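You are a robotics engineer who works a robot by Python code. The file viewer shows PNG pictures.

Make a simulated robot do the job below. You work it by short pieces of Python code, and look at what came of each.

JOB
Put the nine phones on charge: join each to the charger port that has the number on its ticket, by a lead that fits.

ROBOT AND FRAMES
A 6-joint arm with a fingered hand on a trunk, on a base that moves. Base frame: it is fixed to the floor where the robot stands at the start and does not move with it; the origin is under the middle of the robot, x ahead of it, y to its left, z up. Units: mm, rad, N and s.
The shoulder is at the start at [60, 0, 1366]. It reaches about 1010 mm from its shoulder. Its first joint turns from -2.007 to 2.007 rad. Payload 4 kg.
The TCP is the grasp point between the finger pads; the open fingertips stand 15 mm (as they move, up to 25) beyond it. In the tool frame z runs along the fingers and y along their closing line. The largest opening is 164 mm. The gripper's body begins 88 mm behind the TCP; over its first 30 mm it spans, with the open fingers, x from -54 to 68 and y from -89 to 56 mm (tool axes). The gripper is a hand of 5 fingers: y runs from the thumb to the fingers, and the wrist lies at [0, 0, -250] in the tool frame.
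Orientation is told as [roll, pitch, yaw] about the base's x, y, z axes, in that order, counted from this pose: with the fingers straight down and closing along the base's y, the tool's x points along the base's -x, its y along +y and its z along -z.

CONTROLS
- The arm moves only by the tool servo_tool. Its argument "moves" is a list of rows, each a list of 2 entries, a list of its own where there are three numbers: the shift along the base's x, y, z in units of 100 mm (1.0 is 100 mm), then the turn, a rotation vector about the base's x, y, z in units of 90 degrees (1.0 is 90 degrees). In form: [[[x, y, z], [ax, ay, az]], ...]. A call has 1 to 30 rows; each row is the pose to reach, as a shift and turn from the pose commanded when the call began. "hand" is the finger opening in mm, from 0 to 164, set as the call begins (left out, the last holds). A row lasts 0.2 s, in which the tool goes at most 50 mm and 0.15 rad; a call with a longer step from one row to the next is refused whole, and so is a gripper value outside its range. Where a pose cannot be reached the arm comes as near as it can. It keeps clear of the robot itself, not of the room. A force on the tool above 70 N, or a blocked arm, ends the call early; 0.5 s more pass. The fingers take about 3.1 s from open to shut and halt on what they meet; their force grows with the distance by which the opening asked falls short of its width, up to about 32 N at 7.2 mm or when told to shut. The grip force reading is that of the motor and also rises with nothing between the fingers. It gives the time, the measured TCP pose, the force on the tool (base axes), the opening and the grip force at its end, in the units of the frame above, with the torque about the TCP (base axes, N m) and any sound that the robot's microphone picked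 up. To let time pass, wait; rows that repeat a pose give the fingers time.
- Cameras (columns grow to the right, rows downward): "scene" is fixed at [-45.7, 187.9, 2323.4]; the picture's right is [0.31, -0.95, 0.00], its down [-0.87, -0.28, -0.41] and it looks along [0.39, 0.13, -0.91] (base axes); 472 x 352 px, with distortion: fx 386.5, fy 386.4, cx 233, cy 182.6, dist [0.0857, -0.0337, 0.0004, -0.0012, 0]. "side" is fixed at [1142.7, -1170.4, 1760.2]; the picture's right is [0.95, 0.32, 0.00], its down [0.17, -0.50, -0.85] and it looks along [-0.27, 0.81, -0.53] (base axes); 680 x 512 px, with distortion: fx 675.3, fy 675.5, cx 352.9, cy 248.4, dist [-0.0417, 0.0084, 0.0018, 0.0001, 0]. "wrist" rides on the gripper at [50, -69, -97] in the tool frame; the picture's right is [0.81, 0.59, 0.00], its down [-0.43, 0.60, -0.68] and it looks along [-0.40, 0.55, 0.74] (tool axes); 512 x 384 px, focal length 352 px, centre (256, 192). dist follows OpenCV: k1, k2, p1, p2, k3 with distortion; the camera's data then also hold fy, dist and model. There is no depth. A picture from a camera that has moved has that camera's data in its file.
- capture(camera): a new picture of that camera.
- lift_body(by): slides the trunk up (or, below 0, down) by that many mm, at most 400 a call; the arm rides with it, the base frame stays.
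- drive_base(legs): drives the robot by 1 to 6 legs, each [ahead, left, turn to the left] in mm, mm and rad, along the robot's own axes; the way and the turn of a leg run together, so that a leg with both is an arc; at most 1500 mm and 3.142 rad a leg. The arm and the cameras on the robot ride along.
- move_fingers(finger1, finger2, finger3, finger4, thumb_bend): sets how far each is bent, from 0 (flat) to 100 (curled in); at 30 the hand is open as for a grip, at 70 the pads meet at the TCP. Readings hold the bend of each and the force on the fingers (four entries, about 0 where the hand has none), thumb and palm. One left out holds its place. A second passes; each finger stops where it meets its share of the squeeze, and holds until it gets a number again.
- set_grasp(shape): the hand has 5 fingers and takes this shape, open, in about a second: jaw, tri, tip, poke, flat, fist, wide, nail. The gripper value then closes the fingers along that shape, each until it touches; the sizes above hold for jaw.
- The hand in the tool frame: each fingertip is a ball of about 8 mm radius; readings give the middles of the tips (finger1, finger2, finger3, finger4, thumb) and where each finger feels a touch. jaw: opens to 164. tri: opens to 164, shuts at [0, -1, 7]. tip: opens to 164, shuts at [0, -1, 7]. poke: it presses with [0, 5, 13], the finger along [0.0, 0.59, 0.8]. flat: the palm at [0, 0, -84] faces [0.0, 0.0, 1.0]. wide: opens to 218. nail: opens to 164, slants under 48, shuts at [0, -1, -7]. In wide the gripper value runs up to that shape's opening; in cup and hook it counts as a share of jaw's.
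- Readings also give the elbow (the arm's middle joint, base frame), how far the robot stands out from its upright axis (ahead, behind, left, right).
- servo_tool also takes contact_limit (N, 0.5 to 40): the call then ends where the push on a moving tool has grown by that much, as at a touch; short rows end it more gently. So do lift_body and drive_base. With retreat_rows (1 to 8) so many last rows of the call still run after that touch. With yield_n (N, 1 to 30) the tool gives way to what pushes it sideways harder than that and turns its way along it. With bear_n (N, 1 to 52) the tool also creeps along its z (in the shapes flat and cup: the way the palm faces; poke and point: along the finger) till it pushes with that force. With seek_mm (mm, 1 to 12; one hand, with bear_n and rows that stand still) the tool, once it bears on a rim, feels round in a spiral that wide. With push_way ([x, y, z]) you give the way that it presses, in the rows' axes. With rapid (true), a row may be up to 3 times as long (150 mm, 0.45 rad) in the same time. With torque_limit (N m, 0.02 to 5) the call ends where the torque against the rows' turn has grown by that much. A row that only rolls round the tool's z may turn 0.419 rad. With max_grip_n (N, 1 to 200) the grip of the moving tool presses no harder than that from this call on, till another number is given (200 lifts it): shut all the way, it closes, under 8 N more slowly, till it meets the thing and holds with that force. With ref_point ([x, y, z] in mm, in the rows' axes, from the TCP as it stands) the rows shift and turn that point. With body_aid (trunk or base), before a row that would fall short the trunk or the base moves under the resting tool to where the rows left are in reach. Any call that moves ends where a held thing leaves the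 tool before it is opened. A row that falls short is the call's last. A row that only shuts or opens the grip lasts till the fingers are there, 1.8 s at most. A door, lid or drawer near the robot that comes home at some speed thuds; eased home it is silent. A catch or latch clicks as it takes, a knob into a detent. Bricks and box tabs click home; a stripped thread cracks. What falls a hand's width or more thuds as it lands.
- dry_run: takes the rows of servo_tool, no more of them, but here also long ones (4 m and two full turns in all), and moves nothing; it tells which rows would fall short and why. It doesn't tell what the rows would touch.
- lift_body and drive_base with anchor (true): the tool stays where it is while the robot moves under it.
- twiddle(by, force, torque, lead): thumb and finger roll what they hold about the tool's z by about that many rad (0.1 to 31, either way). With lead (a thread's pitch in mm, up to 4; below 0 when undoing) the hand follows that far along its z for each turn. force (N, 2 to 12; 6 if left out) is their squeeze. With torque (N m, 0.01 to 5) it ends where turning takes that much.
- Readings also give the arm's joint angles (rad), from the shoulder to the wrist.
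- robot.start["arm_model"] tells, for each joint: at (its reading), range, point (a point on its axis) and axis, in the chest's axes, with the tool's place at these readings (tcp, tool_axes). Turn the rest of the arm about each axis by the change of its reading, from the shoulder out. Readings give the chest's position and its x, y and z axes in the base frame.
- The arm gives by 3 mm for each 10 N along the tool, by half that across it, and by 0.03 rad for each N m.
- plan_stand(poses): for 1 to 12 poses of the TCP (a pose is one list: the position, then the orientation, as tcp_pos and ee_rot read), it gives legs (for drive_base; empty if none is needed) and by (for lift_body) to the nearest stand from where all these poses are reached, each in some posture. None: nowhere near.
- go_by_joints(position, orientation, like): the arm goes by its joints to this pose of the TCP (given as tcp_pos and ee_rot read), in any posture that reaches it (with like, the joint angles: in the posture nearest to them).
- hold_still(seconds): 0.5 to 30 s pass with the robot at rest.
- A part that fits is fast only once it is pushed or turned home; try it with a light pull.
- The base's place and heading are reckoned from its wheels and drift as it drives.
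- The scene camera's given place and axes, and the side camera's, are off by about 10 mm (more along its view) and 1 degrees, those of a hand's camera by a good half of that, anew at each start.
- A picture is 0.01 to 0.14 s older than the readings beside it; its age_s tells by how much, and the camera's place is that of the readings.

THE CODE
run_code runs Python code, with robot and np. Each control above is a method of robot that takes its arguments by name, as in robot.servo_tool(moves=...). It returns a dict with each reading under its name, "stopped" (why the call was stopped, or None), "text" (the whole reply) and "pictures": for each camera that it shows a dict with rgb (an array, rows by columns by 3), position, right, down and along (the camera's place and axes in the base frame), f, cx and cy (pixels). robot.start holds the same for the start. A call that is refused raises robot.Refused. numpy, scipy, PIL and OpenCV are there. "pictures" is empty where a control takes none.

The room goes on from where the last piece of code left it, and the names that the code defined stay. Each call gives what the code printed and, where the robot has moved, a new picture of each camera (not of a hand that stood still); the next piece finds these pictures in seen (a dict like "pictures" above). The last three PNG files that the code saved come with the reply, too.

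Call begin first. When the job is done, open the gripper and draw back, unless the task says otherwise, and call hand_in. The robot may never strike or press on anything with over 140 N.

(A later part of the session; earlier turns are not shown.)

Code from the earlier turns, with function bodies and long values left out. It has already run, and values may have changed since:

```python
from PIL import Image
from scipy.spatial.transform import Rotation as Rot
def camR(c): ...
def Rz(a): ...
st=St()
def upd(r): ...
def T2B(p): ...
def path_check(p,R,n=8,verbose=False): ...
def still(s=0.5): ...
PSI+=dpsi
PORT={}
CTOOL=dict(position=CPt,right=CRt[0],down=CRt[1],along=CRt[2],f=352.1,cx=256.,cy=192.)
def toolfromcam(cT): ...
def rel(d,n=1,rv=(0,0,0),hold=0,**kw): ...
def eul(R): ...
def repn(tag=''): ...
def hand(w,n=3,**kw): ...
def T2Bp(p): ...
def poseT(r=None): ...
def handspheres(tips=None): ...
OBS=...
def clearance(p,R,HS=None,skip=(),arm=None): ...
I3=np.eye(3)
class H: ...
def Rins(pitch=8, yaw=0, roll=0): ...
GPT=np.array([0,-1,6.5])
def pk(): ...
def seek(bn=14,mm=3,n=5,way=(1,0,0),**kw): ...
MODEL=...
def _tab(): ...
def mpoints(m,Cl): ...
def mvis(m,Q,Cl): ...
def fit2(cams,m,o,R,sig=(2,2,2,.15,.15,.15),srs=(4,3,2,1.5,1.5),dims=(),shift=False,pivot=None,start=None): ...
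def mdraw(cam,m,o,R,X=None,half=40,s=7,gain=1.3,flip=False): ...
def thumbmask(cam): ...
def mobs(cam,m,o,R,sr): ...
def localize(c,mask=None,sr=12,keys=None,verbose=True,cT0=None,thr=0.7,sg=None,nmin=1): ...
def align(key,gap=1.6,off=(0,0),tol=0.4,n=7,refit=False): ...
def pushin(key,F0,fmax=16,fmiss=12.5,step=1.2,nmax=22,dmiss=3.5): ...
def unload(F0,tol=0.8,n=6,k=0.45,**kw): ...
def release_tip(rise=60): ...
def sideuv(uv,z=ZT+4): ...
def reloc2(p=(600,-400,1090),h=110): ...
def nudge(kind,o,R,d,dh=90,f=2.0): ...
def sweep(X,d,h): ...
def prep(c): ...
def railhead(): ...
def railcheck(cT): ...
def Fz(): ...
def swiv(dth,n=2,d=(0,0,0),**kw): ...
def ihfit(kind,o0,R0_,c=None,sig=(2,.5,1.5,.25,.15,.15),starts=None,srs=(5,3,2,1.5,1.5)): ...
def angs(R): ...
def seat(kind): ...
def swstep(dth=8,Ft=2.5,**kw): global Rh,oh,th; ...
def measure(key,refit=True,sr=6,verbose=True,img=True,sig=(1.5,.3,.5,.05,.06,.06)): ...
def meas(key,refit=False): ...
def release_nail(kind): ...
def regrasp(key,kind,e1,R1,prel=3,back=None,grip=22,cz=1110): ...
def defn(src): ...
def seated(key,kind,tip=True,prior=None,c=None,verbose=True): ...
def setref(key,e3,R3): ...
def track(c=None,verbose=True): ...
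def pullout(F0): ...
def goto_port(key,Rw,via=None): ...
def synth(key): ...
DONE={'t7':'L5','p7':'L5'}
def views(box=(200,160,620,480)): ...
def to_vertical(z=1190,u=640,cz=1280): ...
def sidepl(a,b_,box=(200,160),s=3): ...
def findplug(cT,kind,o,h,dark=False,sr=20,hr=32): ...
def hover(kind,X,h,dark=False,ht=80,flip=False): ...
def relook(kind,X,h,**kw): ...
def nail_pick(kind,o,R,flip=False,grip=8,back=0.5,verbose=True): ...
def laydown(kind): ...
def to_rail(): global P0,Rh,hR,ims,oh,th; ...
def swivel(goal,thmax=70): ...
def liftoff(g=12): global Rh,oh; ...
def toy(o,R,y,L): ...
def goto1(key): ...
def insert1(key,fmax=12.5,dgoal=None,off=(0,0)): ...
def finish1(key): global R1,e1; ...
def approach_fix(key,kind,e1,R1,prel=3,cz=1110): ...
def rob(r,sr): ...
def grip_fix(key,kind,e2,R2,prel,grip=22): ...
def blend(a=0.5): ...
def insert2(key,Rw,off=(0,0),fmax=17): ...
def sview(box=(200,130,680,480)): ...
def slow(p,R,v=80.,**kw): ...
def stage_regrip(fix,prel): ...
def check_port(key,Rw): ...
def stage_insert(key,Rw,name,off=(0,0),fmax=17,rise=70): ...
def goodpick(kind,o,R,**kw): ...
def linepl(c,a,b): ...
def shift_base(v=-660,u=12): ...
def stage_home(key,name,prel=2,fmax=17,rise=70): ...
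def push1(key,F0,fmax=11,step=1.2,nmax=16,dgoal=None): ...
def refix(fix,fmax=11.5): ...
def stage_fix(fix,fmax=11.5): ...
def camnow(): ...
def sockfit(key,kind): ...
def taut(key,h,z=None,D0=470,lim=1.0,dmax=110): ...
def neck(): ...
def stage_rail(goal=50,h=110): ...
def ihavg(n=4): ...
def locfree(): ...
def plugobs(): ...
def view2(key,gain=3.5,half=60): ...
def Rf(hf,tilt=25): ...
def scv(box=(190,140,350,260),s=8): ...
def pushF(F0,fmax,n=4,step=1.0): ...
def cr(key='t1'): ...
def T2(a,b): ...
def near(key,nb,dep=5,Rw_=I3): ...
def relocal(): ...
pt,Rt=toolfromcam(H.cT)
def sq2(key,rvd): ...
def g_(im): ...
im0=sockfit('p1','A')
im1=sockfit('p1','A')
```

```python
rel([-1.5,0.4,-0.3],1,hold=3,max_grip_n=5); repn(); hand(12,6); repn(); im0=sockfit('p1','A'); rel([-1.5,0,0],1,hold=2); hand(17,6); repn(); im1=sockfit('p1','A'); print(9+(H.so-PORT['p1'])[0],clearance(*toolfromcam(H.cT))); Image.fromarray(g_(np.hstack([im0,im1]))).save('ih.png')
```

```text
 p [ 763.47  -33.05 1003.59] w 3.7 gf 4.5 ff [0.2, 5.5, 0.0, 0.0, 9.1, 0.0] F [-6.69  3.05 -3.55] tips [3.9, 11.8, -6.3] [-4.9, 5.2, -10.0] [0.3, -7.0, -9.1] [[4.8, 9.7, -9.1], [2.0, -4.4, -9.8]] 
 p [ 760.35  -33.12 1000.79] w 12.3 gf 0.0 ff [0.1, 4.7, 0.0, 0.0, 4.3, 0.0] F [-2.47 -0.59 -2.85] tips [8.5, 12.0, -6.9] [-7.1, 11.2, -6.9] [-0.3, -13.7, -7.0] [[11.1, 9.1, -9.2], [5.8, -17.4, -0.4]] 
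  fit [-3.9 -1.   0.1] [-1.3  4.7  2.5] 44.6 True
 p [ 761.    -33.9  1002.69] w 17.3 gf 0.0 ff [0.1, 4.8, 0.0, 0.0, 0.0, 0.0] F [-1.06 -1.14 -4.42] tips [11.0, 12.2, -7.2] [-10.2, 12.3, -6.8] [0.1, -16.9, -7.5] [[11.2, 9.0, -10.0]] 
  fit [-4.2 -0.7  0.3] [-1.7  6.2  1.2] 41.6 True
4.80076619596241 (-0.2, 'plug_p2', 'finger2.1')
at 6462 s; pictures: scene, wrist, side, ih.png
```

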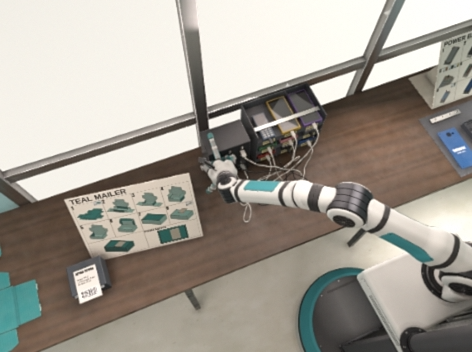

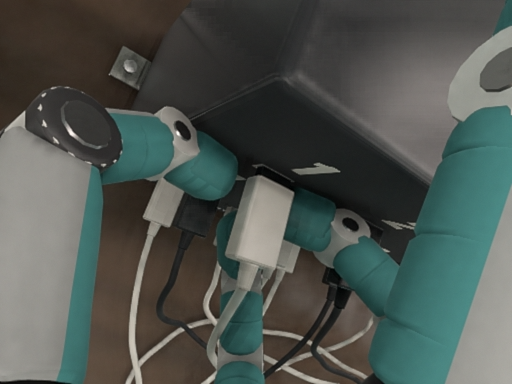

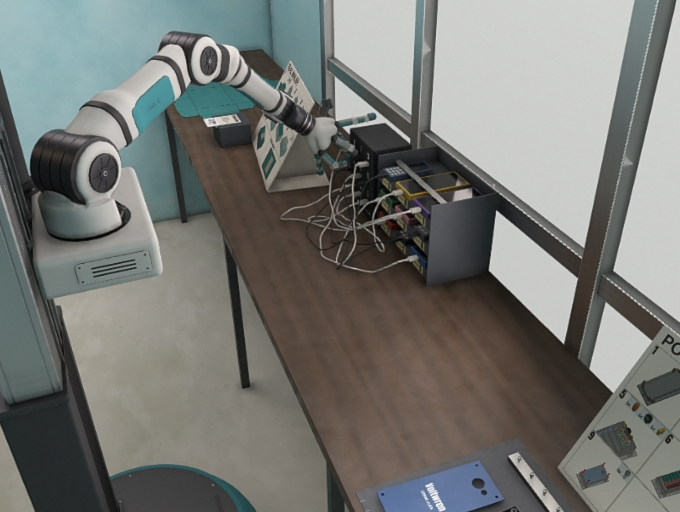

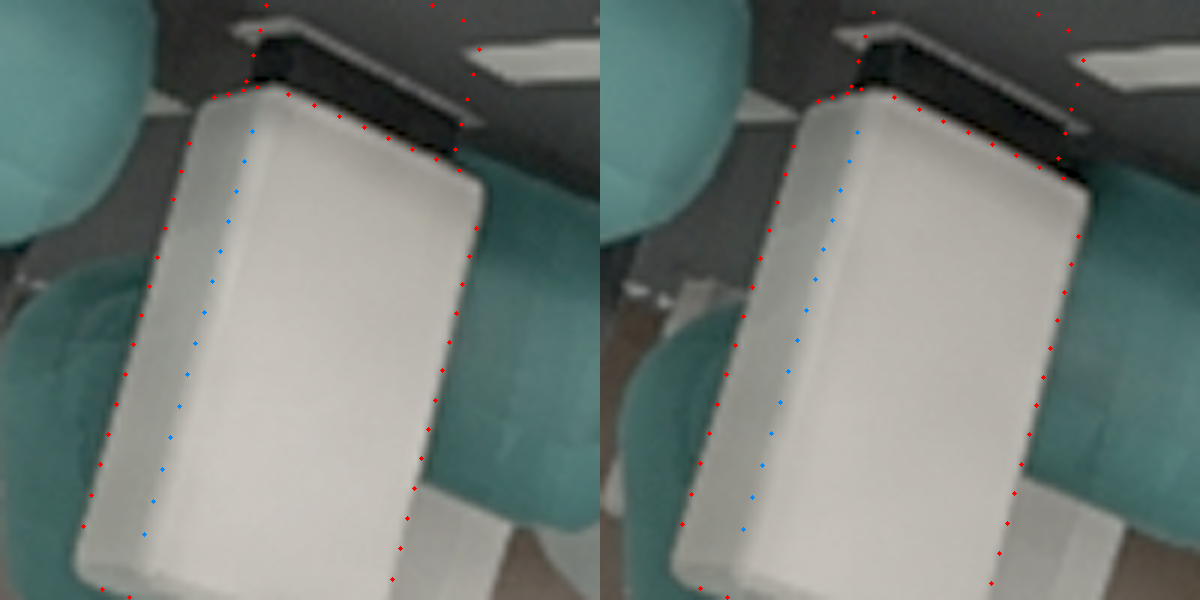

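```python
pt,Rt=toolfromcam(H.cT); S_,nm=handspheres(); print('tool',pt-PORT['p1'],eul(Rt@Rins(0).T)); 
for i,n_ in enumerate(nm):
    if n_[:7] in('finger2','finger3') or n_.startswith('thumb'):
        if not n_.endswith('.0'): print(n_,(pt+Rt@S_[i,:3]-PORT['p1']).round(1),S_[i,3])
print('f4',(pt+Rt@np.array(st.r['fingertips'][3])-PORT['p1']).round(),'f1',(pt+Rt@np.array(st.r['fingertips'][0])-PORT['p1']).round()); print('touch',(pt+Rt@np.array(st.r['touch'][1])-PORT['p1']).round(1))
def sdbox(P,lo,hi):
    q=np.maximum(np.array(lo)-P,P-np.array(hi)); return np.linalg.norm(np.maximum(q,0),axis=1)+np.minimum(q.max(1),0)
def clr(p,R,HS,so=None,sR=None):
    S_,nm=HS; P=p+S_[:,:3]@R.T; so=PORT['p1']+[-4.2,0,0] if so is None else so; sR=I3 if sR is None else sR; Q=(P-so)@sR; out=[]
    for d in (np.minimum(sdbox(Q,[-28,-8.1,-3.75],[0,8.1,3.75]),sdbox(Q,[-38,-3,-3],[-28,3,3])), np.minimum(sdbox(P-PORT['p2'],[-28,-8.1,-3.75],[0,8.1,3.75]),sdbox(P-PORT['p2'],[-40,-3,-3],[-28,3,3])), sdbox(P,*OBS['charger'])):
        d=d-S_[:,3]; out.append((round(float(d.min()),1),nm[d.argmin()]))
    return out
print(clr(pt,Rt,(S_,nm),H.so,H.sR),clr(pt,Rt,(S_,nm)))
```

```text
tool [ -7.12   1.76 -15.7 ] [-77.86  39.14  -7.36]
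finger2.1 [-27.5 -45.4  24. ] 9.5
finger2.1 [-23.3 -41.1  18.3] 9.5
finger2.1 [-19.2 -36.8  12.7] 9.5
finger2.1 [-15.  -32.5   7. ] 9.5
finger2.2 [-13.8 -27.6   3.8] 9.5
finger2.2 [-12.7 -22.7   0.5] 8.0
finger2.2 [-11.6 -17.8  -2.8] 8.0
finger2.2 [-10.4 -12.9  -6. ] 8.0
finger3.1 [-64.3 -26.9 -24. ] 9.5
finger3.1 [-56.5 -24.4 -25. ] 9.5
finger3.1 [-48.7 -21.9 -25.9] 9.5
finger3.1 [-41.  -19.3 -26.9] 9.5
finger3.2 [-36.  -16.3 -25.4] 9.5
finger3.2 [-31.  -13.2 -23.8] 8.0
finger3.2 [-26.1 -10.2 -22.2] 8.0
finger3.2 [-21.1  -7.2 -20.6] 8.0
thumb_bend.1 [-20.9  57.3  16. ] 9.5
thumb_bend.1 [-17.4  51.7  11.2] 9.5
thumb_bend.1 [-13.8  46.1   6.3] 9.5
thumb_bend.1 [-10.3  40.4   1.4] 9.5
thumb_bend.2 [-9.9 35.  -1. ] 9.5
thumb_bend.2 [-9.4 29.5 -3.4] 8.0
thumb_bend.2 [-9.  24.1 -5.8] 8.0
thumb_bend.2 [-8.5 18.6 -8.2] 8.0
f4 [-73.  71. -88.] f1 [60.  4. 83.]
touch [-10.6  -9.   -2.4]
[(-2.8, 'finger2.2'), (0.5, 'finger2.1'), (0.5, 'thumb_bend.2')] [(-2.7, 'finger2.2'), (0.5, 'finger2.1'), (0.5, 'thumb_bend.2')]
at 6462 s; pictures: none, as the robot has not moved
```

```python
tips0=np.array(st.r['fingertips']); c2=pt+Rt@tips0[1]
def tipsw(w):
    t=tips0.copy(); r=7.5+w/2; z=-7.3 if w<=48 else -7.3+(w-48)*0.5; t[1]=[.6*r,.8*r,z]; t[2]=[-.6*r,.8*r,z]; t[4]=[0,-(8.3+w/2),z]; return t
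def poseat(roll,sh):
    D=Rot.from_euler('x',roll,degrees=True).as_matrix(); return c2+D@(pt-c2)+np.array(sh),D@Rt
WAY=[(0,[0,0,0],17),(-6,[0,-1.5,-1],17),(-12,[-0.5,-3.5,-0.5],17),(-12,[-2.5,-0.5,-2],27),(-12,[-7,4,-3],40),(-12,[-15,8,4],54),(-8,[-22,9,22],60),(-4,[-30,9,55],60)]
for a,b in zip(WAY[:-1],WAY[1:]):
    for t in (0.5,1):
        ro=a[0]*(1-t)+b[0]*t; sh=np.array(a[1])*(1-t)+np.array(b[1])*t; w=a[2]*(1-t)+b[2]*t; p_,R_=poseat(ro,sh); tw=tipsw(w)
        print(ro,sh,w,clr(p_,R_,handspheres(tw)),'f2',(p_+R_@tw[1]-PORT['p1']).round(),'f3',(p_+R_@tw[2]-PORT['p1']).round(),'th',(p_+R_@tw[4]-PORT['p1']).round(),clearance(p_,R_,handspheres(tw),skip=('charger','plug_p2')))
p_,R_=poseat(-12,[0,0,0]); print(path_check(T2Bp(p_),Rz(PSI)@R_))
```

```text
-3.0 [ 0.   -0.75 -0.5 ] 17.0 [(-2.0, 'finger2.2'), (0.8, 'finger2.1'), (0.4, 'thumb_bend.2')] f2 [-10. -13.  -6.] f3 [-22.  -9. -21.] th [ -8.  18. -10.] (18.2, 'plug_p4', 'finger3.1')
-6 [ 0.  -1.5 -1. ] 17 [(-1.1, 'finger2.2'), (0.9, 'finger2.1'), (0.4, 'thumb_bend.2')] f2 [-10. -14.  -7.] f3 [-22. -10. -22.] th [ -8.  16. -13.] (18.7, 'plug_p4', 'finger3.2')
-9.0 [-0.25 -2.5  -0.75] 17.0 [(-0.2, 'finger2.2'), (1.2, 'finger2.1'), (0.6, 'thumb_bend.2')] f2 [-11. -15.  -7.] f3 [-22. -12. -22.] th [ -9.  15. -14.] (20.1, 'plug_p4', 'finger3.2')
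-12 [-0.5 -3.5 -0.5] 17 [(0.7, 'finger2.2'), (1.7, 'finger2.1'), (0.8, 'thumb_bend.2')] f2 [-11. -16.  -6.] f3 [-22. -14. -22.] th [ -9.  14. -15.] (20.2, 'plug_p5', 'finger3.1')
-12.0 [-1.5  -2.   -1.25] 22.0 [(1.1, 'finger2.2'), (1.6, 'finger2.1'), (1.3, 'thumb_bend.2')] f2 [-12. -17.  -6.] f3 [-25. -14. -24.] th [ -9.  17. -16.] (18.9, 'plug_p5', 'finger3.1')
-12 [-2.5 -0.5 -2. ] 27 [(1.6, 'finger2.2'), (1.6, 'finger2.1'), (1.6, 'thumb_bend.2')] f2 [-12. -17.  -5.] f3 [-27. -14. -25.] th [-10.  21. -17.] (17.8, 'plug_p5', 'finger3.1')
-12.0 [-4.75  1.75 -2.5 ] 33.5 [(2.0, 'finger2.2'), (2.3, 'finger2.1'), (3.0, 'thumb_bend.2')] f2 [-14. -18.  -4.] f3 [-31. -14. -27.] th [-11.  27. -17.] (16.7, 'signtop', 'cam')
-12 [-7.  4. -3.] 40 [(2.5, 'finger2.2'), (3.1, 'finger2.1'), (4.5, 'thumb_bend.2')] f2 [-16. -18.  -3.] f3 [-35. -14. -29.] th [-12.  32. -18.] (14.5, 'signtop', 'cam')
-12.0 [-11.    6.    0.5] 47.0 [(3.5, 'finger2.2'), (6.0, 'finger2.2'), (8.5, 'thumb_bend.2')] f2 [-19. -19.   2.] f3 [-41. -15. -27.] th [-16.  38. -15.] (12.5, 'signtop', 'cam')
-12 [-15   8   4] 54 [(5.3, 'finger2.2'), (8.8, 'finger2.2'), (11.3, 'thumb_bend.2')] f2 [-20. -21.   6.] f3 [-45. -16. -27.] th [-16.  42. -13.] (10.5, 'signtop', 'cam')
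-10.0 [-18.5   8.5  13. ] 57.0 [(9.6, 'finger2.2'), (13.4, 'finger2.2'), (14.1, 'thumb_bend.2')] f2 [-23. -22.  14.] f3 [-48. -16. -20.] th [-18.  44.  -3.] (13.4, 'signtop', 'cam')
-8 [-22   9  22] 60 [(10.6, 'finger3.2'), (17.5, 'finger2.2'), (16.8, 'thumb_bend.2')] f2 [-25. -24.  22.] f3 [-51. -16. -13.] th [-20.  46.   6.] (19.0, 'signtop', 'cam')
-6.0 [-26.    9.   38.5] 60.0 [(9.4, 'finger3.2'), (27.3, 'finger3.2'), (20.4, 'thumb_bend.2')] f2 [-29. -24.  38.] f3 [-55. -15.   3.] th [-24.  47.  25.] (31.1, 'signtop', 'thumb_bend.0')
-4 [-30   9  55] 60 [(17.6, 'finger3.2'), (33.4, 'finger3.2'), (24.0, 'thumb_bend.2')] f2 [-33. -24.  54.] f3 [-59. -13.  19.] th [-28.  47.  43.] (31.9, 'signtop', 'thumb_bend.0')
(np.float64(1.5237259608732048e-12), np.float64(0.03914338270701567), array([-0.78,  1.29,  0.  ,  0.87,  1.96, -0.88,  0.24]))
at 6462 s; pictures: none, as the robot has not moved
```

```python
def waystep(a,b,n=3):
    p,R=poseT(); D0=Rot.from_euler('x',a[0],degrees=True).as_matrix(); ref=D0@(c2-pt)
    rel(np.array(b[1],float)-a[1],n,rv=np.radians([b[0]-a[0],0,0]),hold=4,ref_point=[float(x) for x in T2B(ref)],hand=b[2]); repn(str(b))
WAY=[(0,[0,0,0],17),(-5,[0,-1.2,-1.2],17),(-11,[-0.5,-3.0,-1.2],17),(-11,[-2.5,-0.5,-2.5],27),(-11,[-7,4,-3],40),(-11,[-15,8,4],54),(-7,[-22,9,22],60),(-3,[-30,9,55],60)]
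waystep(WAY[0],WAY[1]); waystep(WAY[1],WAY[2]); im1=sockfit('p1','A'); print(9+(H.so-PORT['p1'])[0]); Image.fromarray(g_(im1)).save('ih.png'); print(clr(*toolfromcam(H.cT),handspheres()))
```

```text
(-5, [0, -1.2, -1.2], 17) p [ 761.97  -33.01 1004.99] w 16.5 gf 0.0 ff [0.1, 3.1, 0.0, 0.0, 7.9, 0.0] F [-6.42 -1.96  0.9 ] tips [10.2, 13.5, -7.5] [-10.2, 12.3, -6.8] [-0.6, -15.1, -7.8] [[8.9, 7.2, -7.7], [5.0, -18.4, -0.9]] 
(-11, [-0.5, -3.0, -1.2], 17) p [ 759.85  -36.31 1004.39] w 17.4 gf 0.1 ff [0.0, 1.7, 0.0, 0.1, 10.4, 0.0] F [-9.45 -0.44  2.87] tips [9.7, 12.7, -8.8] [-10.2, 12.3, -6.8] [-0.1, -17.0, -8.2] [[9.0, 5.1, -10.0], [4.4, -20.6, 0.6]] 
  fit [-4.4  0.2  0.1] [-2.   3.8 -4.8] 44.0 True
4.620982937356416
[(-3.2, 'finger2.2'), (8.2, 'finger2.1'), (0.6, 'thumb_bend.2')]
at 6465 s; pictures: scene, wrist, side, ih.png
```

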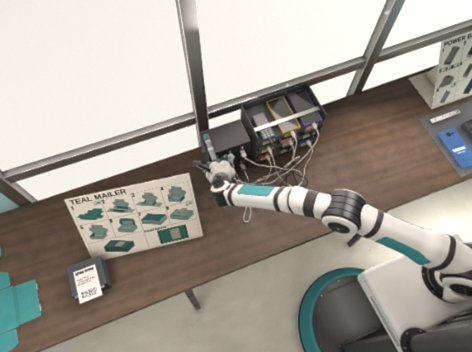

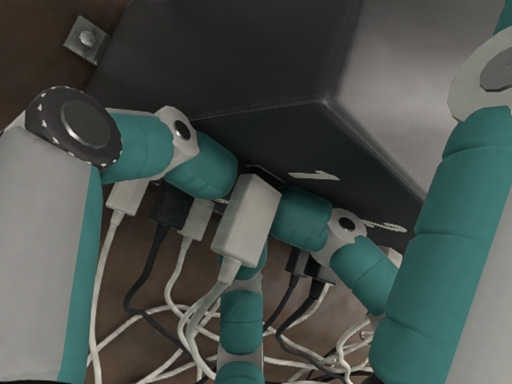

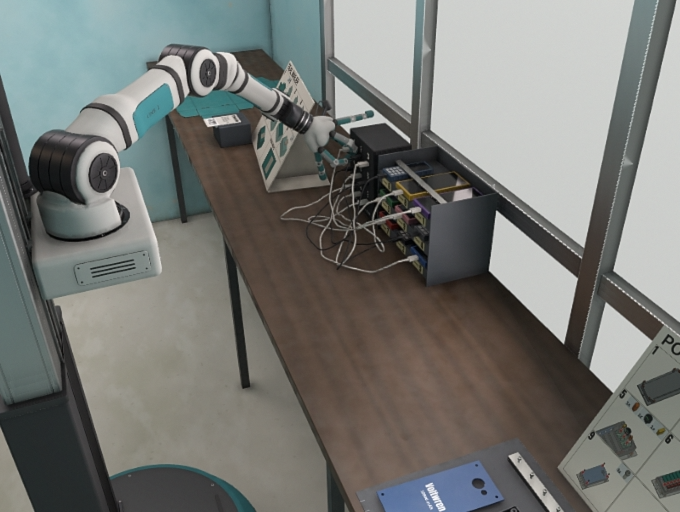

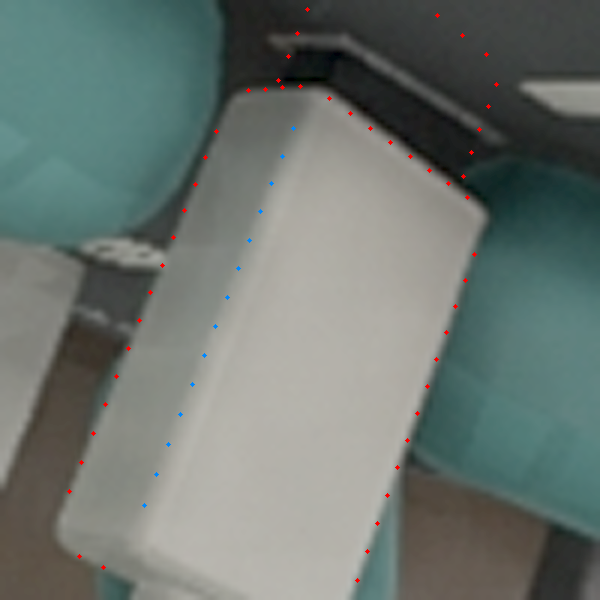

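```python
rel([-3.5,-3.0,0],2,hold=4); repn(); im1=sockfit('p1','A'); print(9+(H.so-PORT['p1'])[0]); Image.fromarray(g_(im1)).save('ih.png'); pt,Rt=toolfromcam(H.cT); print(clr(pt,Rt,handspheres()), [(pt+Rt@np.array(t)-PORT['p1']).round(1) for t in st.r['fingertips']], clearance(pt,Rt,skip=('charger','plug_p2')))
```

```text
p [ 758.81  -40.34 1004.19] w 15.7 gf 0.1 ff [0.0, 0.0, 0.1, 0.1, 4.4, 0.0] F [-5.57  1.94  0.89] tips [10.1, 13.1, -7.3] [-10.2, 12.3, -6.8] [-0.7, -17.1, -5.3] [[5.4, -20.3, 0.1]] 
  fit [-4.3 -0.3 -0. ] [-1.8  3.2 -3.1] 43.0 True
4.734523528696059
[(0.0, 'thumb_bend.2'), (4.7, 'finger2.1'), (-0.5, 'thumb_bend.2')] [array([58.7, 16.1, 84.2]), array([-11.1, -17.3,  -0.4]), array([-22.3, -13.7, -17. ]), array([-72.7,  49.8, -97.8]), array([ -7.9,  12.9, -10.8])] (24.5, 'signtop', 'cam')
at 6467 s; pictures: scene, wrist, side, ih.png
```

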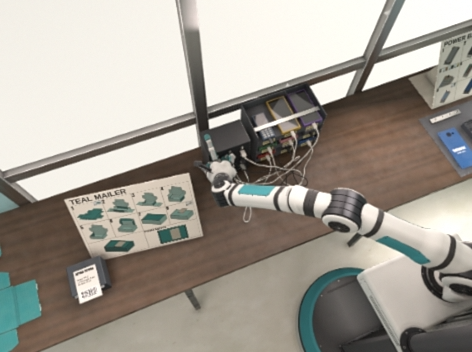

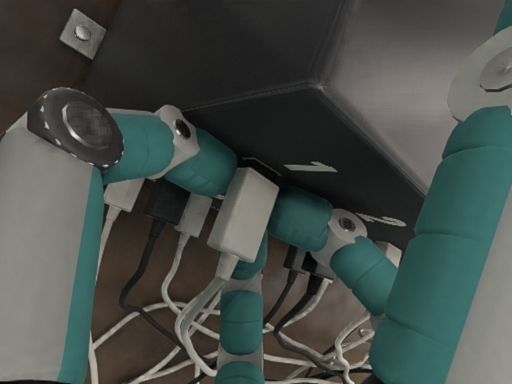

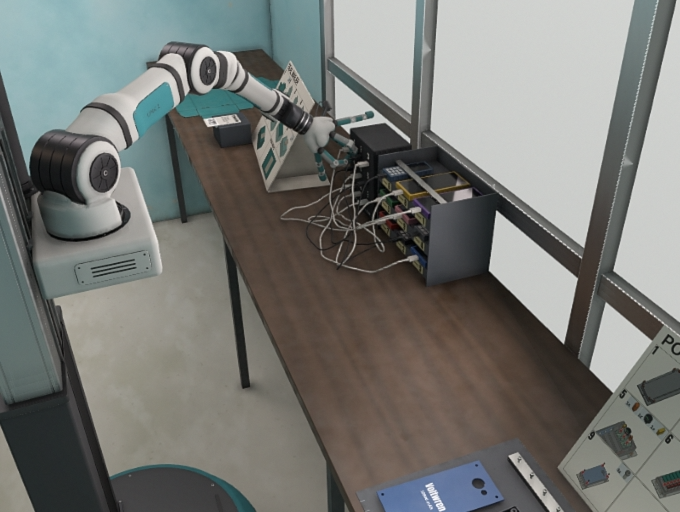

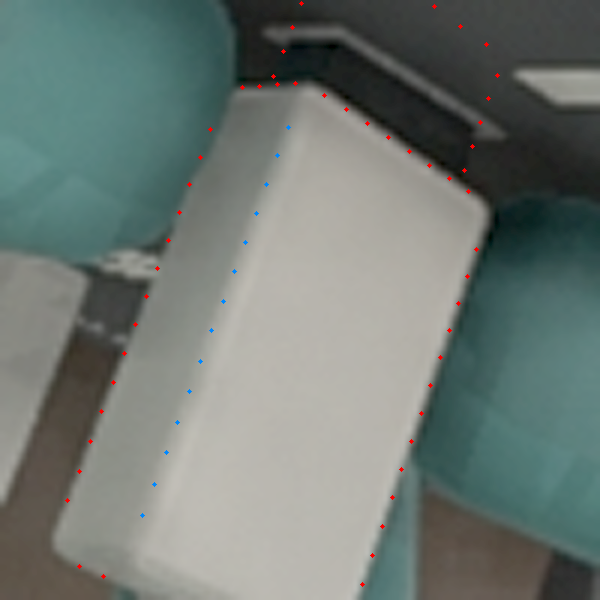

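```python
rel([-4,2,-1],2,hold=4,hand=27); repn(); rel([-4.5,4,0],2,hold=4,hand=40); repn(); im0=sockfit('p1','A'); pt,Rt=toolfromcam(H.cT); print(clr(pt,Rt,handspheres()), [(pt+Rt@np.array(t)-PORT['p1']).round(1) for t in st.r['fingertips']], clearance(pt,Rt,skip=('charger','plug_p2')))
assert max(st.r['finger forces'])<1.5
rel([-8,4,8],2,hold=4,hand=54); repn(); rel([-7,1,18],4,rv=np.radians([5,0,0]),hold=3,hand=60); repn(); rel([-8,0,30],5,rv=np.radians([5,0,0]),hold=3); repn(); still(0.5); H.d=None; im1=sockfit('p1','A'); Image.fromarray(g_(np.hstack([im0,im1]))).save('ih.png')
```

```text
p [ 754.58  -38.76 1003.69] w 26.7 gf 0.1 ff [0.1, 0.1, 0.0, 0.0, 0.0, 0.0] F [-0.14  0.33 -0.09] tips [13.7, 17.4, -7.4] [-13.5, 17.2, -7.2] [0.0, -21.8, -7.1] [] 
 p [ 751.47  -36.4  1003.69] w 39.2 gf 0.0 ff [0.0, 0.0, 0.1, 0.1, 0.0, 0.0] F [ 0.06 -0.31 -0.02] tips [15.9, 22.3, -7.9] [-16.1, 21.7, -6.6] [0.1, -28.0, -6.1] [] 
  fit [-4.3 -0.4  0.2] [-2.   3.1 -2.5] 48.1 True
[(6.0, 'finger2.2'), (4.9, 'finger2.2'), (5.5, 'thumb_bend.2')] [array([50.6, 20.9, 82.4]), array([-19. , -22.2,   3.3]), array([-36.4, -17.4, -23.1]), array([-81. ,  54.2, -99.6]), array([-13.4,  28.1, -11.5])] (19.4, 'signtop', 'cam')
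 p [ 742.57  -31.36 1008.49] w 52.6 gf 0.1 ff [0.1, 0.0, 0.1, 0.0, 0.0, 0.0] F [-0.21  0.03  0.02] tips [20.1, 27.8, -4.3] [-19.7, 28.2, -4.0] [-0.3, -35.3, -4.1] [] 
 p [ 737.2   -31.05 1027.29] w 57.5 gf 0.2 ff [0.0, 0.0, 0.0, 0.0, 0.0, 0.1] F [-0.01 -0.08 -0.15] tips [23.1, 30.8, 0.1] [-22.6, 31.2, -0.2] [0.2, -37.2, -0.8] [] 
 p [ 728.76  -30.08 1057.79] w 57.5 gf 0.1 ff [0.0, 0.1, 0.0, 0.0, 0.1, 0.0] F [-0.06  0.07  0.03] tips [23.1, 30.8, 0.1] [-22.6, 31.2, -0.2] [0.2, -37.2, -0.8] [] 
  fit [-4.4  0.1  0.4] [-0.8  2.6 -2.9] 56.5 True
at 6475 s; pictures: scene, wrist, side, ih.png
```

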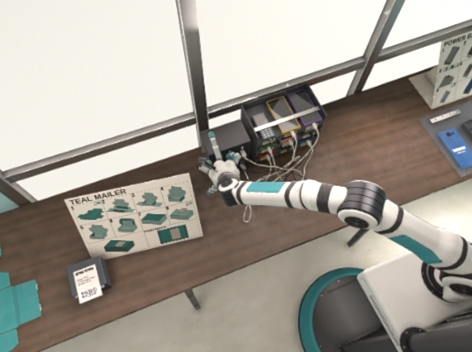

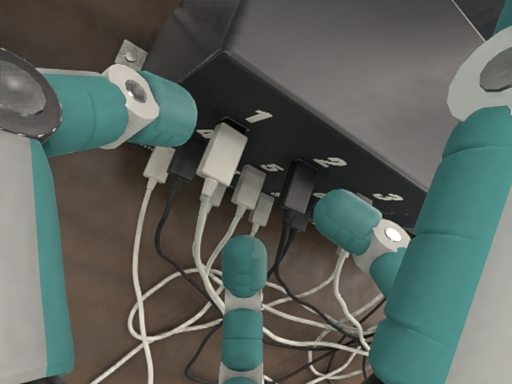

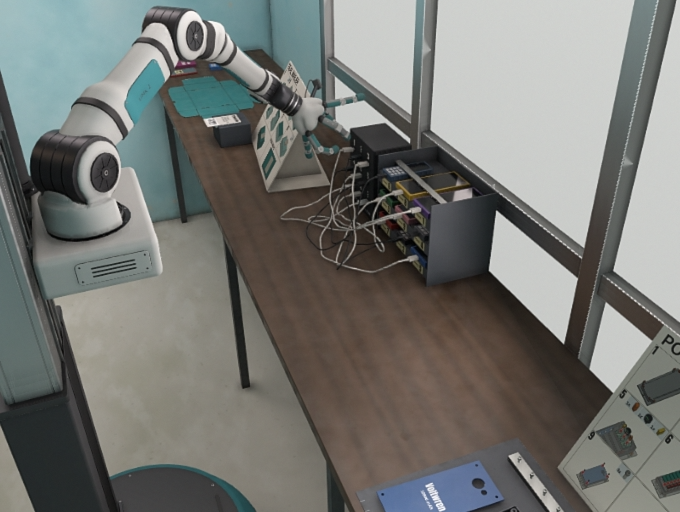

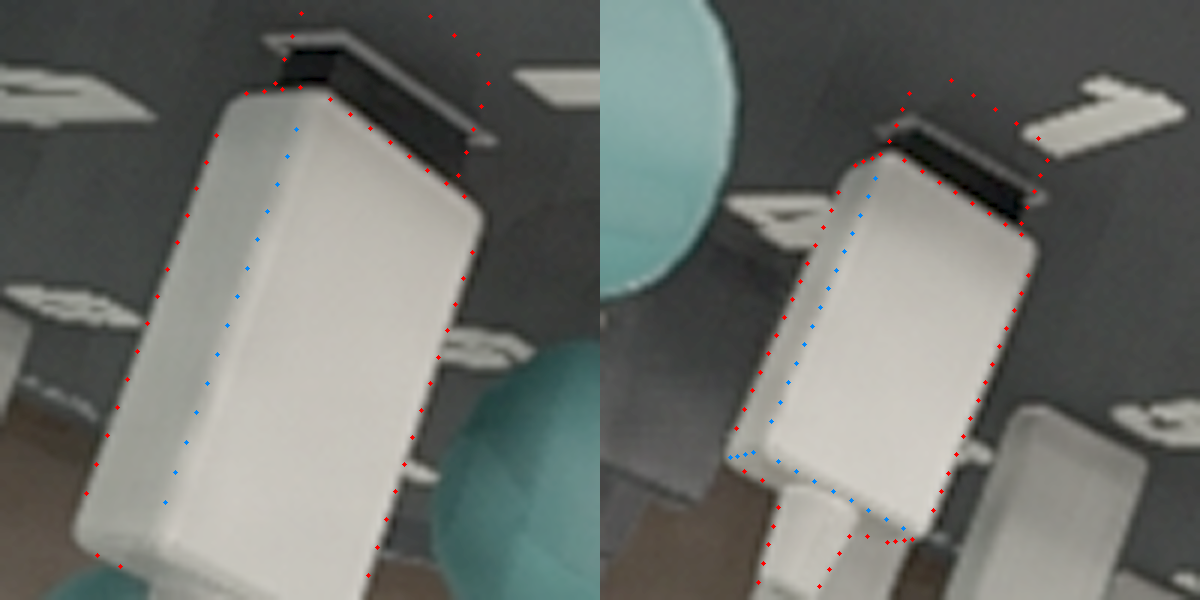

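```python
e1,R1=H.so-PORT['p1'],H.sR; e1=np.array([-4.3,-0.2,0.2]); R1=Rot.from_euler('xyz',[0,2.6,-2.7],degrees=True).as_matrix()
def tipsT(w):
    r=7.5+w/2; return np.array([[89.2,-29.8,5],[.58*r,.815*r,7],[-.58*r,.815*r,7],[-94.5,-30.6,3.5],[0,-(8.5+w/2),7.3]])
m=MODEL['A']; back=m['L']-9; o1=PORT['p1']+e1; G=o1-back*R1[:,0]; a=eul(R1); Rg=Rins(a[1]+3,a[2]*0.5); pg=G-Rg@GPT; print(pg,GPT)
for w in (52,44,38):
    HS=handspheres(tipsT(w)); print(w)
    for d_ in ([-12,0,75],[-7,0,50],[-5,0,38],[-3,0,26],[-1.5,0,13],[0,0,0]): print('  ',d_,clr(pg+d_,Rg,HS,o1,R1),clearance(pg+d_,Rg,HS))
```

```text
[ 739.13  -35.15 1015.95] [ 0.  -1.   6.5]
52
   [-12, 0, 75] [(33.8, 'finger3.2'), (34.5, 'finger2.1'), (29.1, 'finger3.2')] (22.9, 'signtop', 'finger4.2')
   [-7, 0, 50] [(13.1, 'finger3.2'), (16.2, 'finger2.1'), (24.1, 'finger3.2')] (11.6, 'plug_p2', 'finger2.1')
   [-5, 0, 38] [(4.7, 'finger3.2'), (13.2, 'finger2.1'), (22.1, 'finger3.2')] (7.9, 'plug_p2', 'finger2.2')
   [-3, 0, 26] [(3.4, 'finger3.2'), (13.4, 'finger2.2'), (16.2, 'thumb_bend.2')] (7.8, 'plug_p2', 'finger2.2')
   [-1.5, 0, 13] [(8.2, 'finger3.2'), (16.9, 'finger2.2'), (12.7, 'thumb_bend.2')] (12.7, 'charger', 'thumb_bend.2')
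   [0, 0, 0] [(19.0, 'finger3.2'), (24.6, 'finger2.2'), (11.2, 'thumb_bend.2')] (11.2, 'charger', 'thumb_bend.2')
44
   [-12, 0, 75] [(35.2, 'finger3.2'), (37.5, 'finger2.1'), (28.8, 'finger3.2')] (22.9, 'signtop', 'finger4.2')
   [-7, 0, 50] [(14.2, 'finger3.2'), (18.8, 'finger2.1'), (23.8, 'finger3.2')] (14.0, 'plug_p2', 'finger2.1')
   [-5, 0, 38] [(4.8, 'finger3.2'), (14.8, 'finger2.1'), (21.8, 'finger3.2')] (9.9, 'plug_p2', 'finger2.2')
   [-3, 0, 26] [(1.1, 'finger3.2'), (14.6, 'finger2.1'), (15.3, 'thumb_bend.2')] (9.3, 'plug_p2', 'finger2.1')
   [-1.5, 0, 13] [(4.3, 'finger3.2'), (17.4, 'finger2.2'), (13.1, 'thumb_bend.2')] (13.1, 'charger', 'thumb_bend.2')
   [0, 0, 0] [(15.0, 'finger3.2'), (24.2, 'finger2.2'), (11.6, 'thumb_bend.2')] (11.6, 'charger', 'thumb_bend.2')
38
   [-12, 0, 75] [(36.3, 'finger3.1'), (40.0, 'finger2.1'), (28.8, 'finger3.2')] (22.9, 'signtop', 'finger4.2')
   [-7, 0, 50] [(15.4, 'finger3.2'), (20.9, 'finger2.1'), (23.6, 'finger3.2')] (16.1, 'plug_p2', 'finger2.1')
   [-5, 0, 38] [(5.2, 'finger3.2'), (16.3, 'finger2.1'), (20.9, 'thumb_bend.2')] (11.2, 'plug_p2', 'finger2.1')
   [-3, 0, 26] [(-0.7, 'finger3.2'), (15.6, 'finger2.1'), (15.1, 'thumb_bend.2')] (10.3, 'plug_p2', 'finger2.1')
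   [-1.5, 0, 13] [(1.4, 'finger3.2'), (18.2, 'finger2.2'), (13.4, 'thumb_bend.2')] (13.4, 'charger', 'thumb_bend.2')
   [0, 0, 0] [(12.1, 'finger2.2'), (24.2, 'finger2.2'), (11.9, 'thumb_bend.2')] (11.9, 'charger', 'thumb_bend.2')
at 6475 s; pictures: none, as the robot has not moved
```

```python
approach_first('p1','A',e1,R1,3); approach_last('p1','A',e1,R1,3); print(H.e2,eul(H.R2),Fz()); Image.fromarray(H.sim).save('ih.png')
```

```text
no fix
  seated p1 [-4.27  0.12  0.56] [ 0.3  2.7 -3.5] 81 0.37 53.0 
  q [-0.826, 0.855, 0.0, 1.463, 1.117, -1.002, 2.424]
[-4.27  0.12  0.56] [ 0.26  2.68 -3.48] [ 0.1   0.27 -0.39]
at 6490 s; pictures: scene, wrist, side, ih.png
```

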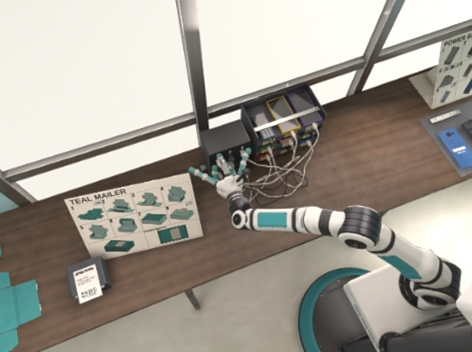

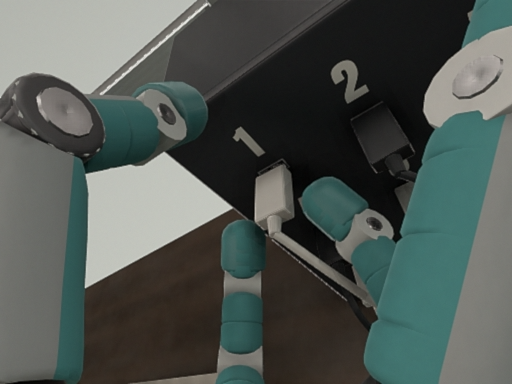

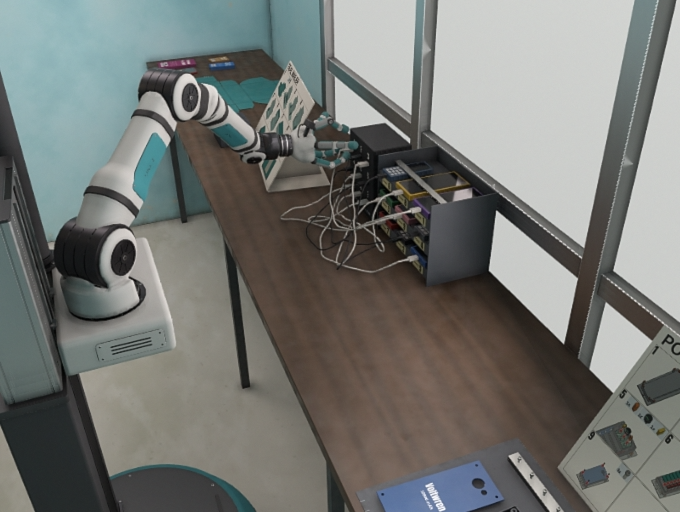

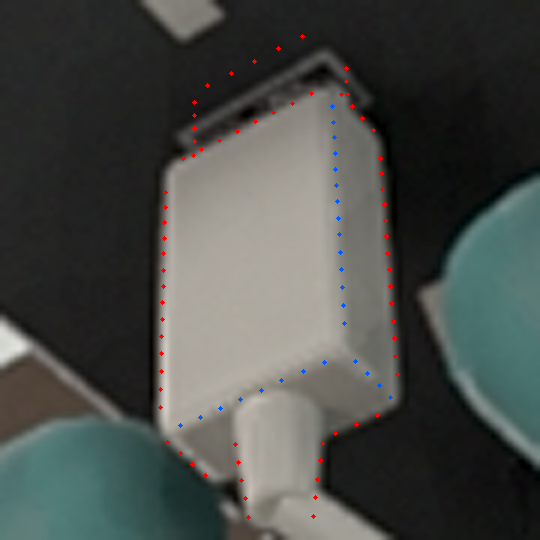

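```python
grip_fix('p1','A',H.e2,H.R2,3); im=H.im; H.F1=H.F0; H.d=None; e=meas('p1'); e=meas('p1'); print(e,eul(H.Rw))
H.sR=H.Rw; square('p1',0.7,gt=(0,1,1)); e=meas('p1'); print(e,eul(H.Rw))
e,F=pushin('p1',H.F0,fmax=17,fmiss=16,dmiss=4,step=1.4); track(); print(e,F); Image.fromarray(np.hstack([im,H.tim])).save('ih.png')
```

```text
seated p1 [-4.38  0.11  0.67] [ 0.4  2.7 -3.3] 81 0.35 55.2 
  seated p1 [-4.72  0.24  0.75] [ 0.1  2.2 -4.2] 63 0.37 38.3 
  grip err [ 0.7  0.5 -1.8] F [-0.2  0.5  0.1]
  gripped p [ 739.53  -33.42 1016.89] w 3.4 gf 21.9 ff [0.1, 13.9, 14.0, 0.1, 23.2, 0.1] F [-1.3   0.13  1.2 ] tips [6.5, 10.1, 5.8] [-6.1, 10.2, 6.6] [0.5, -8.2, 6.6] [[5.1, 4.6, 6.5], [-5.6, 6.0, 6.4], [0.5, -3.9, 7.0]] 
  seated p1 [-5.82  0.28  0.56] [-0.2 -0.7 -4. ] 46 0.5 23.7 
  inhand [ 0.16 -0.84 23.92] [6.2 2.4 0. ]
[ 3.16 -0.34  0.68] [ 0.   -0.74 -3.96]
  sq [0.  0.5 2.8] [-0.7 -0.3  1. ]
[ 3.5  -0.35  0.59] [-0.44 -0.27 -1.33]
   push 3.6,-0.2,0.5|-3.0,-0.4,1.6  3.8,-0.2,0.8|-5.3,-0.4,0.7  4.2,0.0,0.9|-8.9,-0.5,-0.1  4.9,0.1,1.0|-10.7,-0.6,-0.0  8.6,0.1,0.2|-10.0,-0.4,0.5  8.5,0.3,1.2|-9.6,-1.1,0.4  8.7,0.3,1.2|-11.4,-1.7,-0.4  8.9,-0.0,1.3|-13.7,-1.8,-0.4  10.4,-0.2,0.8|-14.9,-1.4,-0.2  10.6,-0.3,0.9|-16.9,-0.7,-0.6  11.0,-0.2,1.0|-19.4,-2.1,-0.3
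  track d [-2.34 -0.22 -0.25] [-0.3  0.7  1.2] 22.2 ref 24.1
[11.01 -0.19  0.99] [-19.42  -2.1   -0.3 ]
at 6514 s; pictures: scene, wrist, side, ih.png
```

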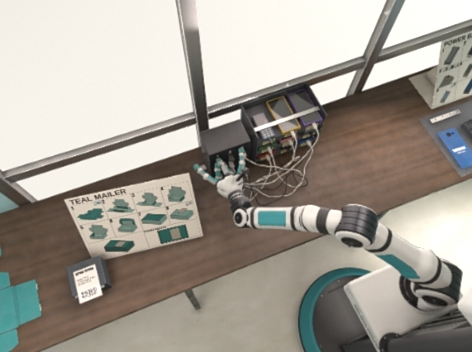

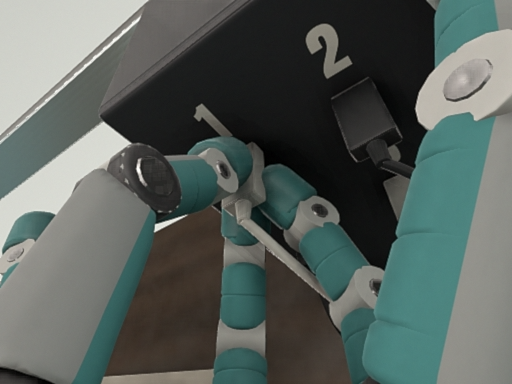

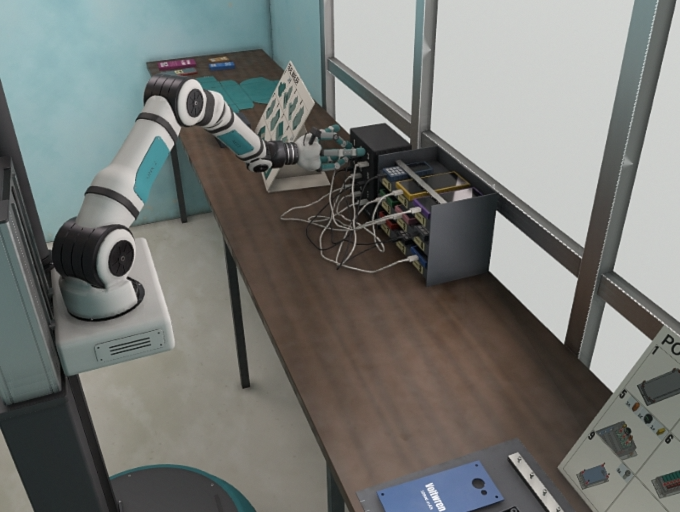

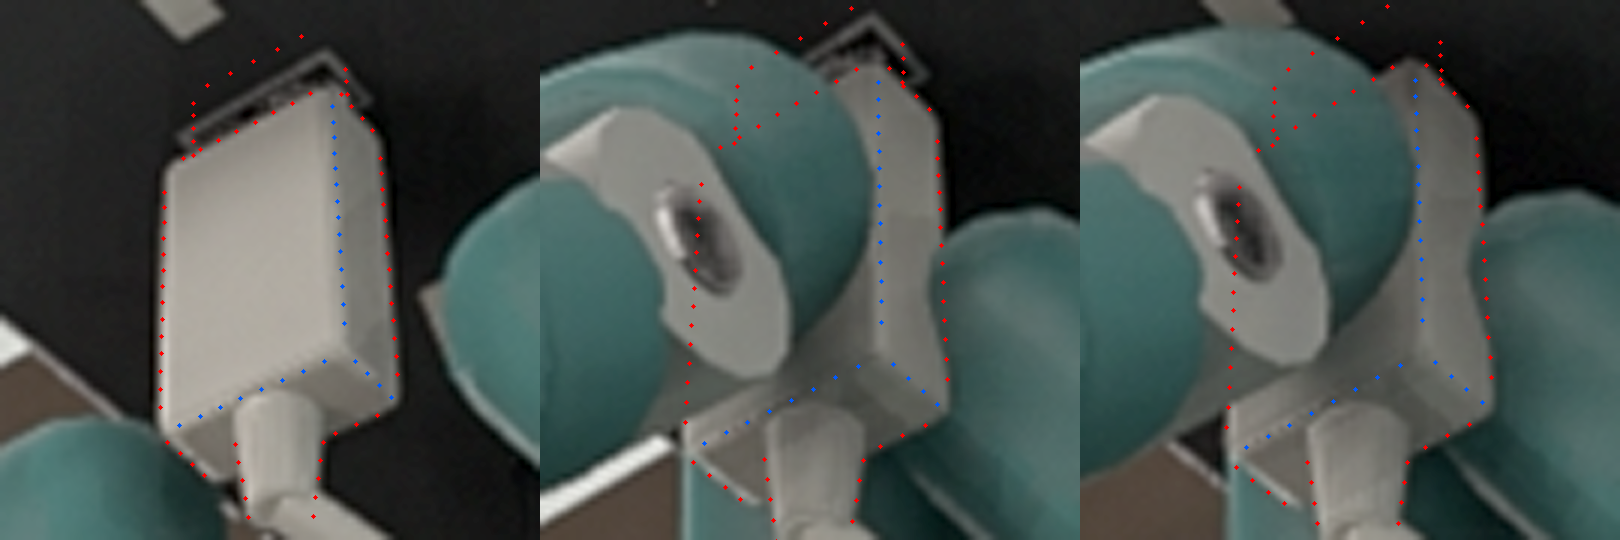

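```python
e=release_back('p1'); print(e); DONE['p1']='L7'; plugobs(); rel([-6,0,50],5,hold=1,contact_limit=4); print(st.r['stopped'],Fz(),poseT()[0]); still(0.6)
```

```text
[-0.63  1.78 -0.66]
  seated p1 [ 0.5  -0.15  0.09] [-0.1 -0.8 -0.3] 81 0.33 52.0 
None [-0.1  0.1 -0.4] [0.0, 0.0, 0.1, 0.0, 0.0, 0.0]
[ 0.5  -0.15  0.09]
None [-0.14 -0.66 -0.9 ] [ 708.95  -35.53 1090.49]
at 6529 s; pictures: scene, wrist, side, ih.png
```

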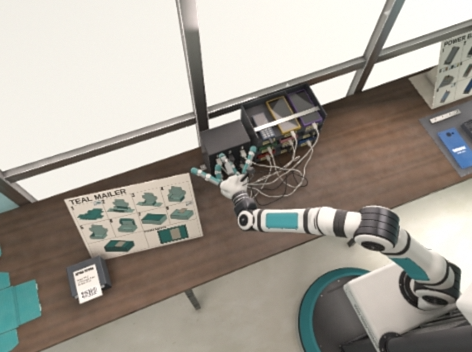

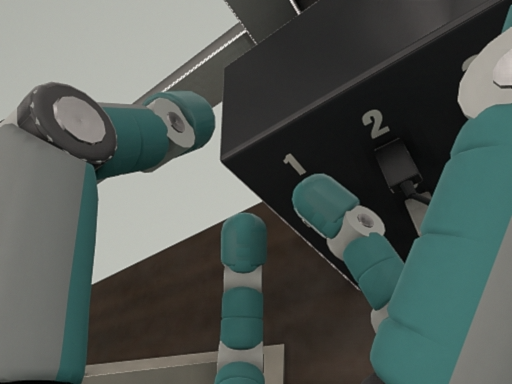

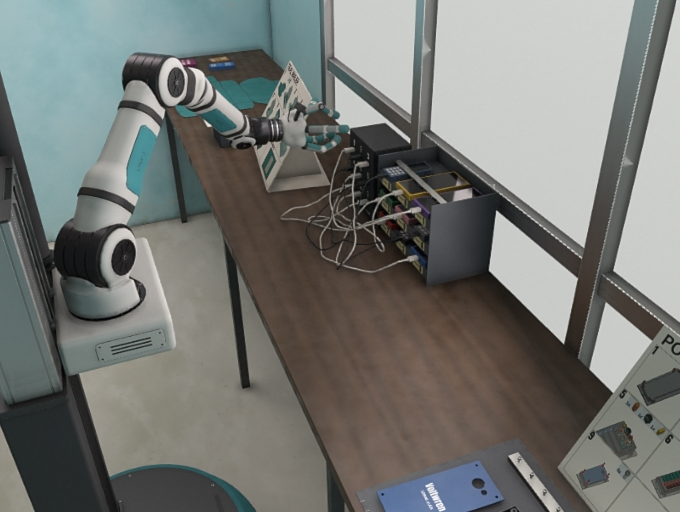

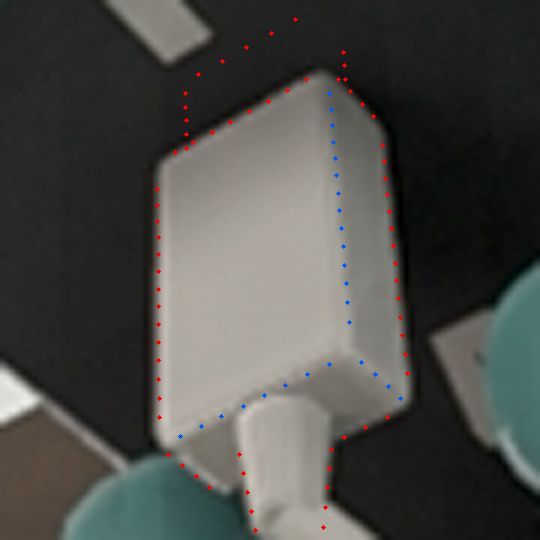

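```python
to_vertical(); upd(robot.set_grasp(shape='tip')); hand(164,8,max_grip_n=200); print(st.r['fingertips'])
OBS['cords']=([590,-450,850],[769,-20,1042])
def camposes(C,X,n=24):
    C=np.array(C,float); z=np.array(X,float)-C; z/=np.linalg.norm(z); x0=np.cross(z,[0,0,1.]); x0/=np.linalg.norm(x0); y0=np.cross(z,x0); out=[]; HS=handspheres()
    for a in np.linspace(0,2*np.pi,n,endpoint=False):
        x=np.cos(a)*x0+np.sin(a)*y0; Rc=np.array([x,np.cross(z,x),z]); Rt=Rc.T@camR(CTOOL); p=C-Rt@CTOOL['position']
        w,mj,q=path_check(T2Bp(p),Rz(PSI)@Rt); cl=clearance(p,Rt,HS)
        if w<1 and mj<0.8: out.append((cl[0],round(np.degrees(a)),p,Rt,q,cl))
    return sorted(out,key=lambda r:-r[0])
for C,X in (((640,-40,1200),(755,-86,965)),((650,-190,1210),(755,-86,965)),((650,-300,1220),(755,-345,975)),((650,-470,1210),(755,-345,975))):
    print(C); 
    for r in camposes(C,X,18)[:4]: print('  ',r[1],r[2].round(),r[4].round(1),r[5])
```

```text
vertical [0.019, 0.454, 0.0, 1.641, 0.003, 1.038, 1.573]
[[112.7, -36.9, -10.8], [53.3, 73.1, 6.6], [-52.9, 73.1, 7.2], [-108.6, -35.1, -6.6], [-0.1, -90.4, 7.0]]
(640, -40, 1200)
   200 [ 693.  -67. 1080.] [-0.5  1.1  0.   0.8  0.3  1.2  0.4] (-0.9, 'cords', 'finger3.2')
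   220 [ 692.  -65. 1080.] [-0.5  0.9  0.   1.2  0.5  0.8  0.5] (-9.7, 'cords', 'finger4.2')
   240 [ 692.  -63. 1079.] [-0.5  0.8  0.   1.4  0.8  0.5  0.5] (-23.7, 'cords', 'finger4.2')
   260 [ 693.  -61. 1079.] [-0.5  0.7  0.   1.6  1.5  0.2  0.1] (-24.5, 'cords', 'finger3.2')
(650, -190, 1210)
   260 [ 695. -145. 1093.] [-0.2  1.1  0.   1.   0.8  1.3 -0.3] (-26.8, 'cords', 'finger4.2')
   300 [ 693. -141. 1093.] [-0.2  0.9  0.   1.5  1.4  1.  -0.3] (-29.5, 'cords', 'finger4.2')
   280 [ 694. -143. 1093.] [-0.2  1.   0.   1.2  1.1  1.2 -0.3] (-31.8, 'cords', 'finger4.2')
   320 [ 693. -139. 1094.] [-0.2  0.8  0.   1.7  1.8  0.9 -0.3] (-36.9, 'cords', 'finger3.2')
(650, -300, 1220)
   200 [ 697. -326. 1098.] [-0.1  0.8  0.   1.2  0.4  1.2  0. ] (12.3, 'cords', 'finger3.2')
   220 [ 696. -324. 1097.] [-0.1  0.7  0.   1.5  0.6  1.   0.1] (7.1, 'cords', 'finger3.2')
   240 [ 696. -322. 1097.] [-0.   0.6  0.   1.7  0.9  0.7  0.1] (-4.7, 'cords', 'finger4.2')
   260 [ 697. -320. 1097.] [-0.1  0.5  0.   1.9  1.4  0.5 -0.2] (-14.3, 'cords', 'finger4.2')
(650, -470, 1210)
   180 [ 703. -416. 1100.] [-0.1  0.8  0.   1.3 -0.1  1.2 -1.3] (30.7, 'cords', 'finger3.2')
   200 [ 701. -417. 1099.] [-0.1  0.9  0.   1.1  0.1  1.4 -1.2] (3.5, 'wallR', 'finger4.2')
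   320 [ 693. -410. 1099.] [ 0.3  0.9  0.   1.6  1.4  1.3 -0.3] (-21.4, 'cords', 'finger3.2')
   40 [ 699. -406. 1103.] [ 0.   0.6  0.   2.2  2.7  0.9 -0.1] (-28.0, 'cords', 'finger3.2')
at 6546 s; pictures: scene, wrist, side
```

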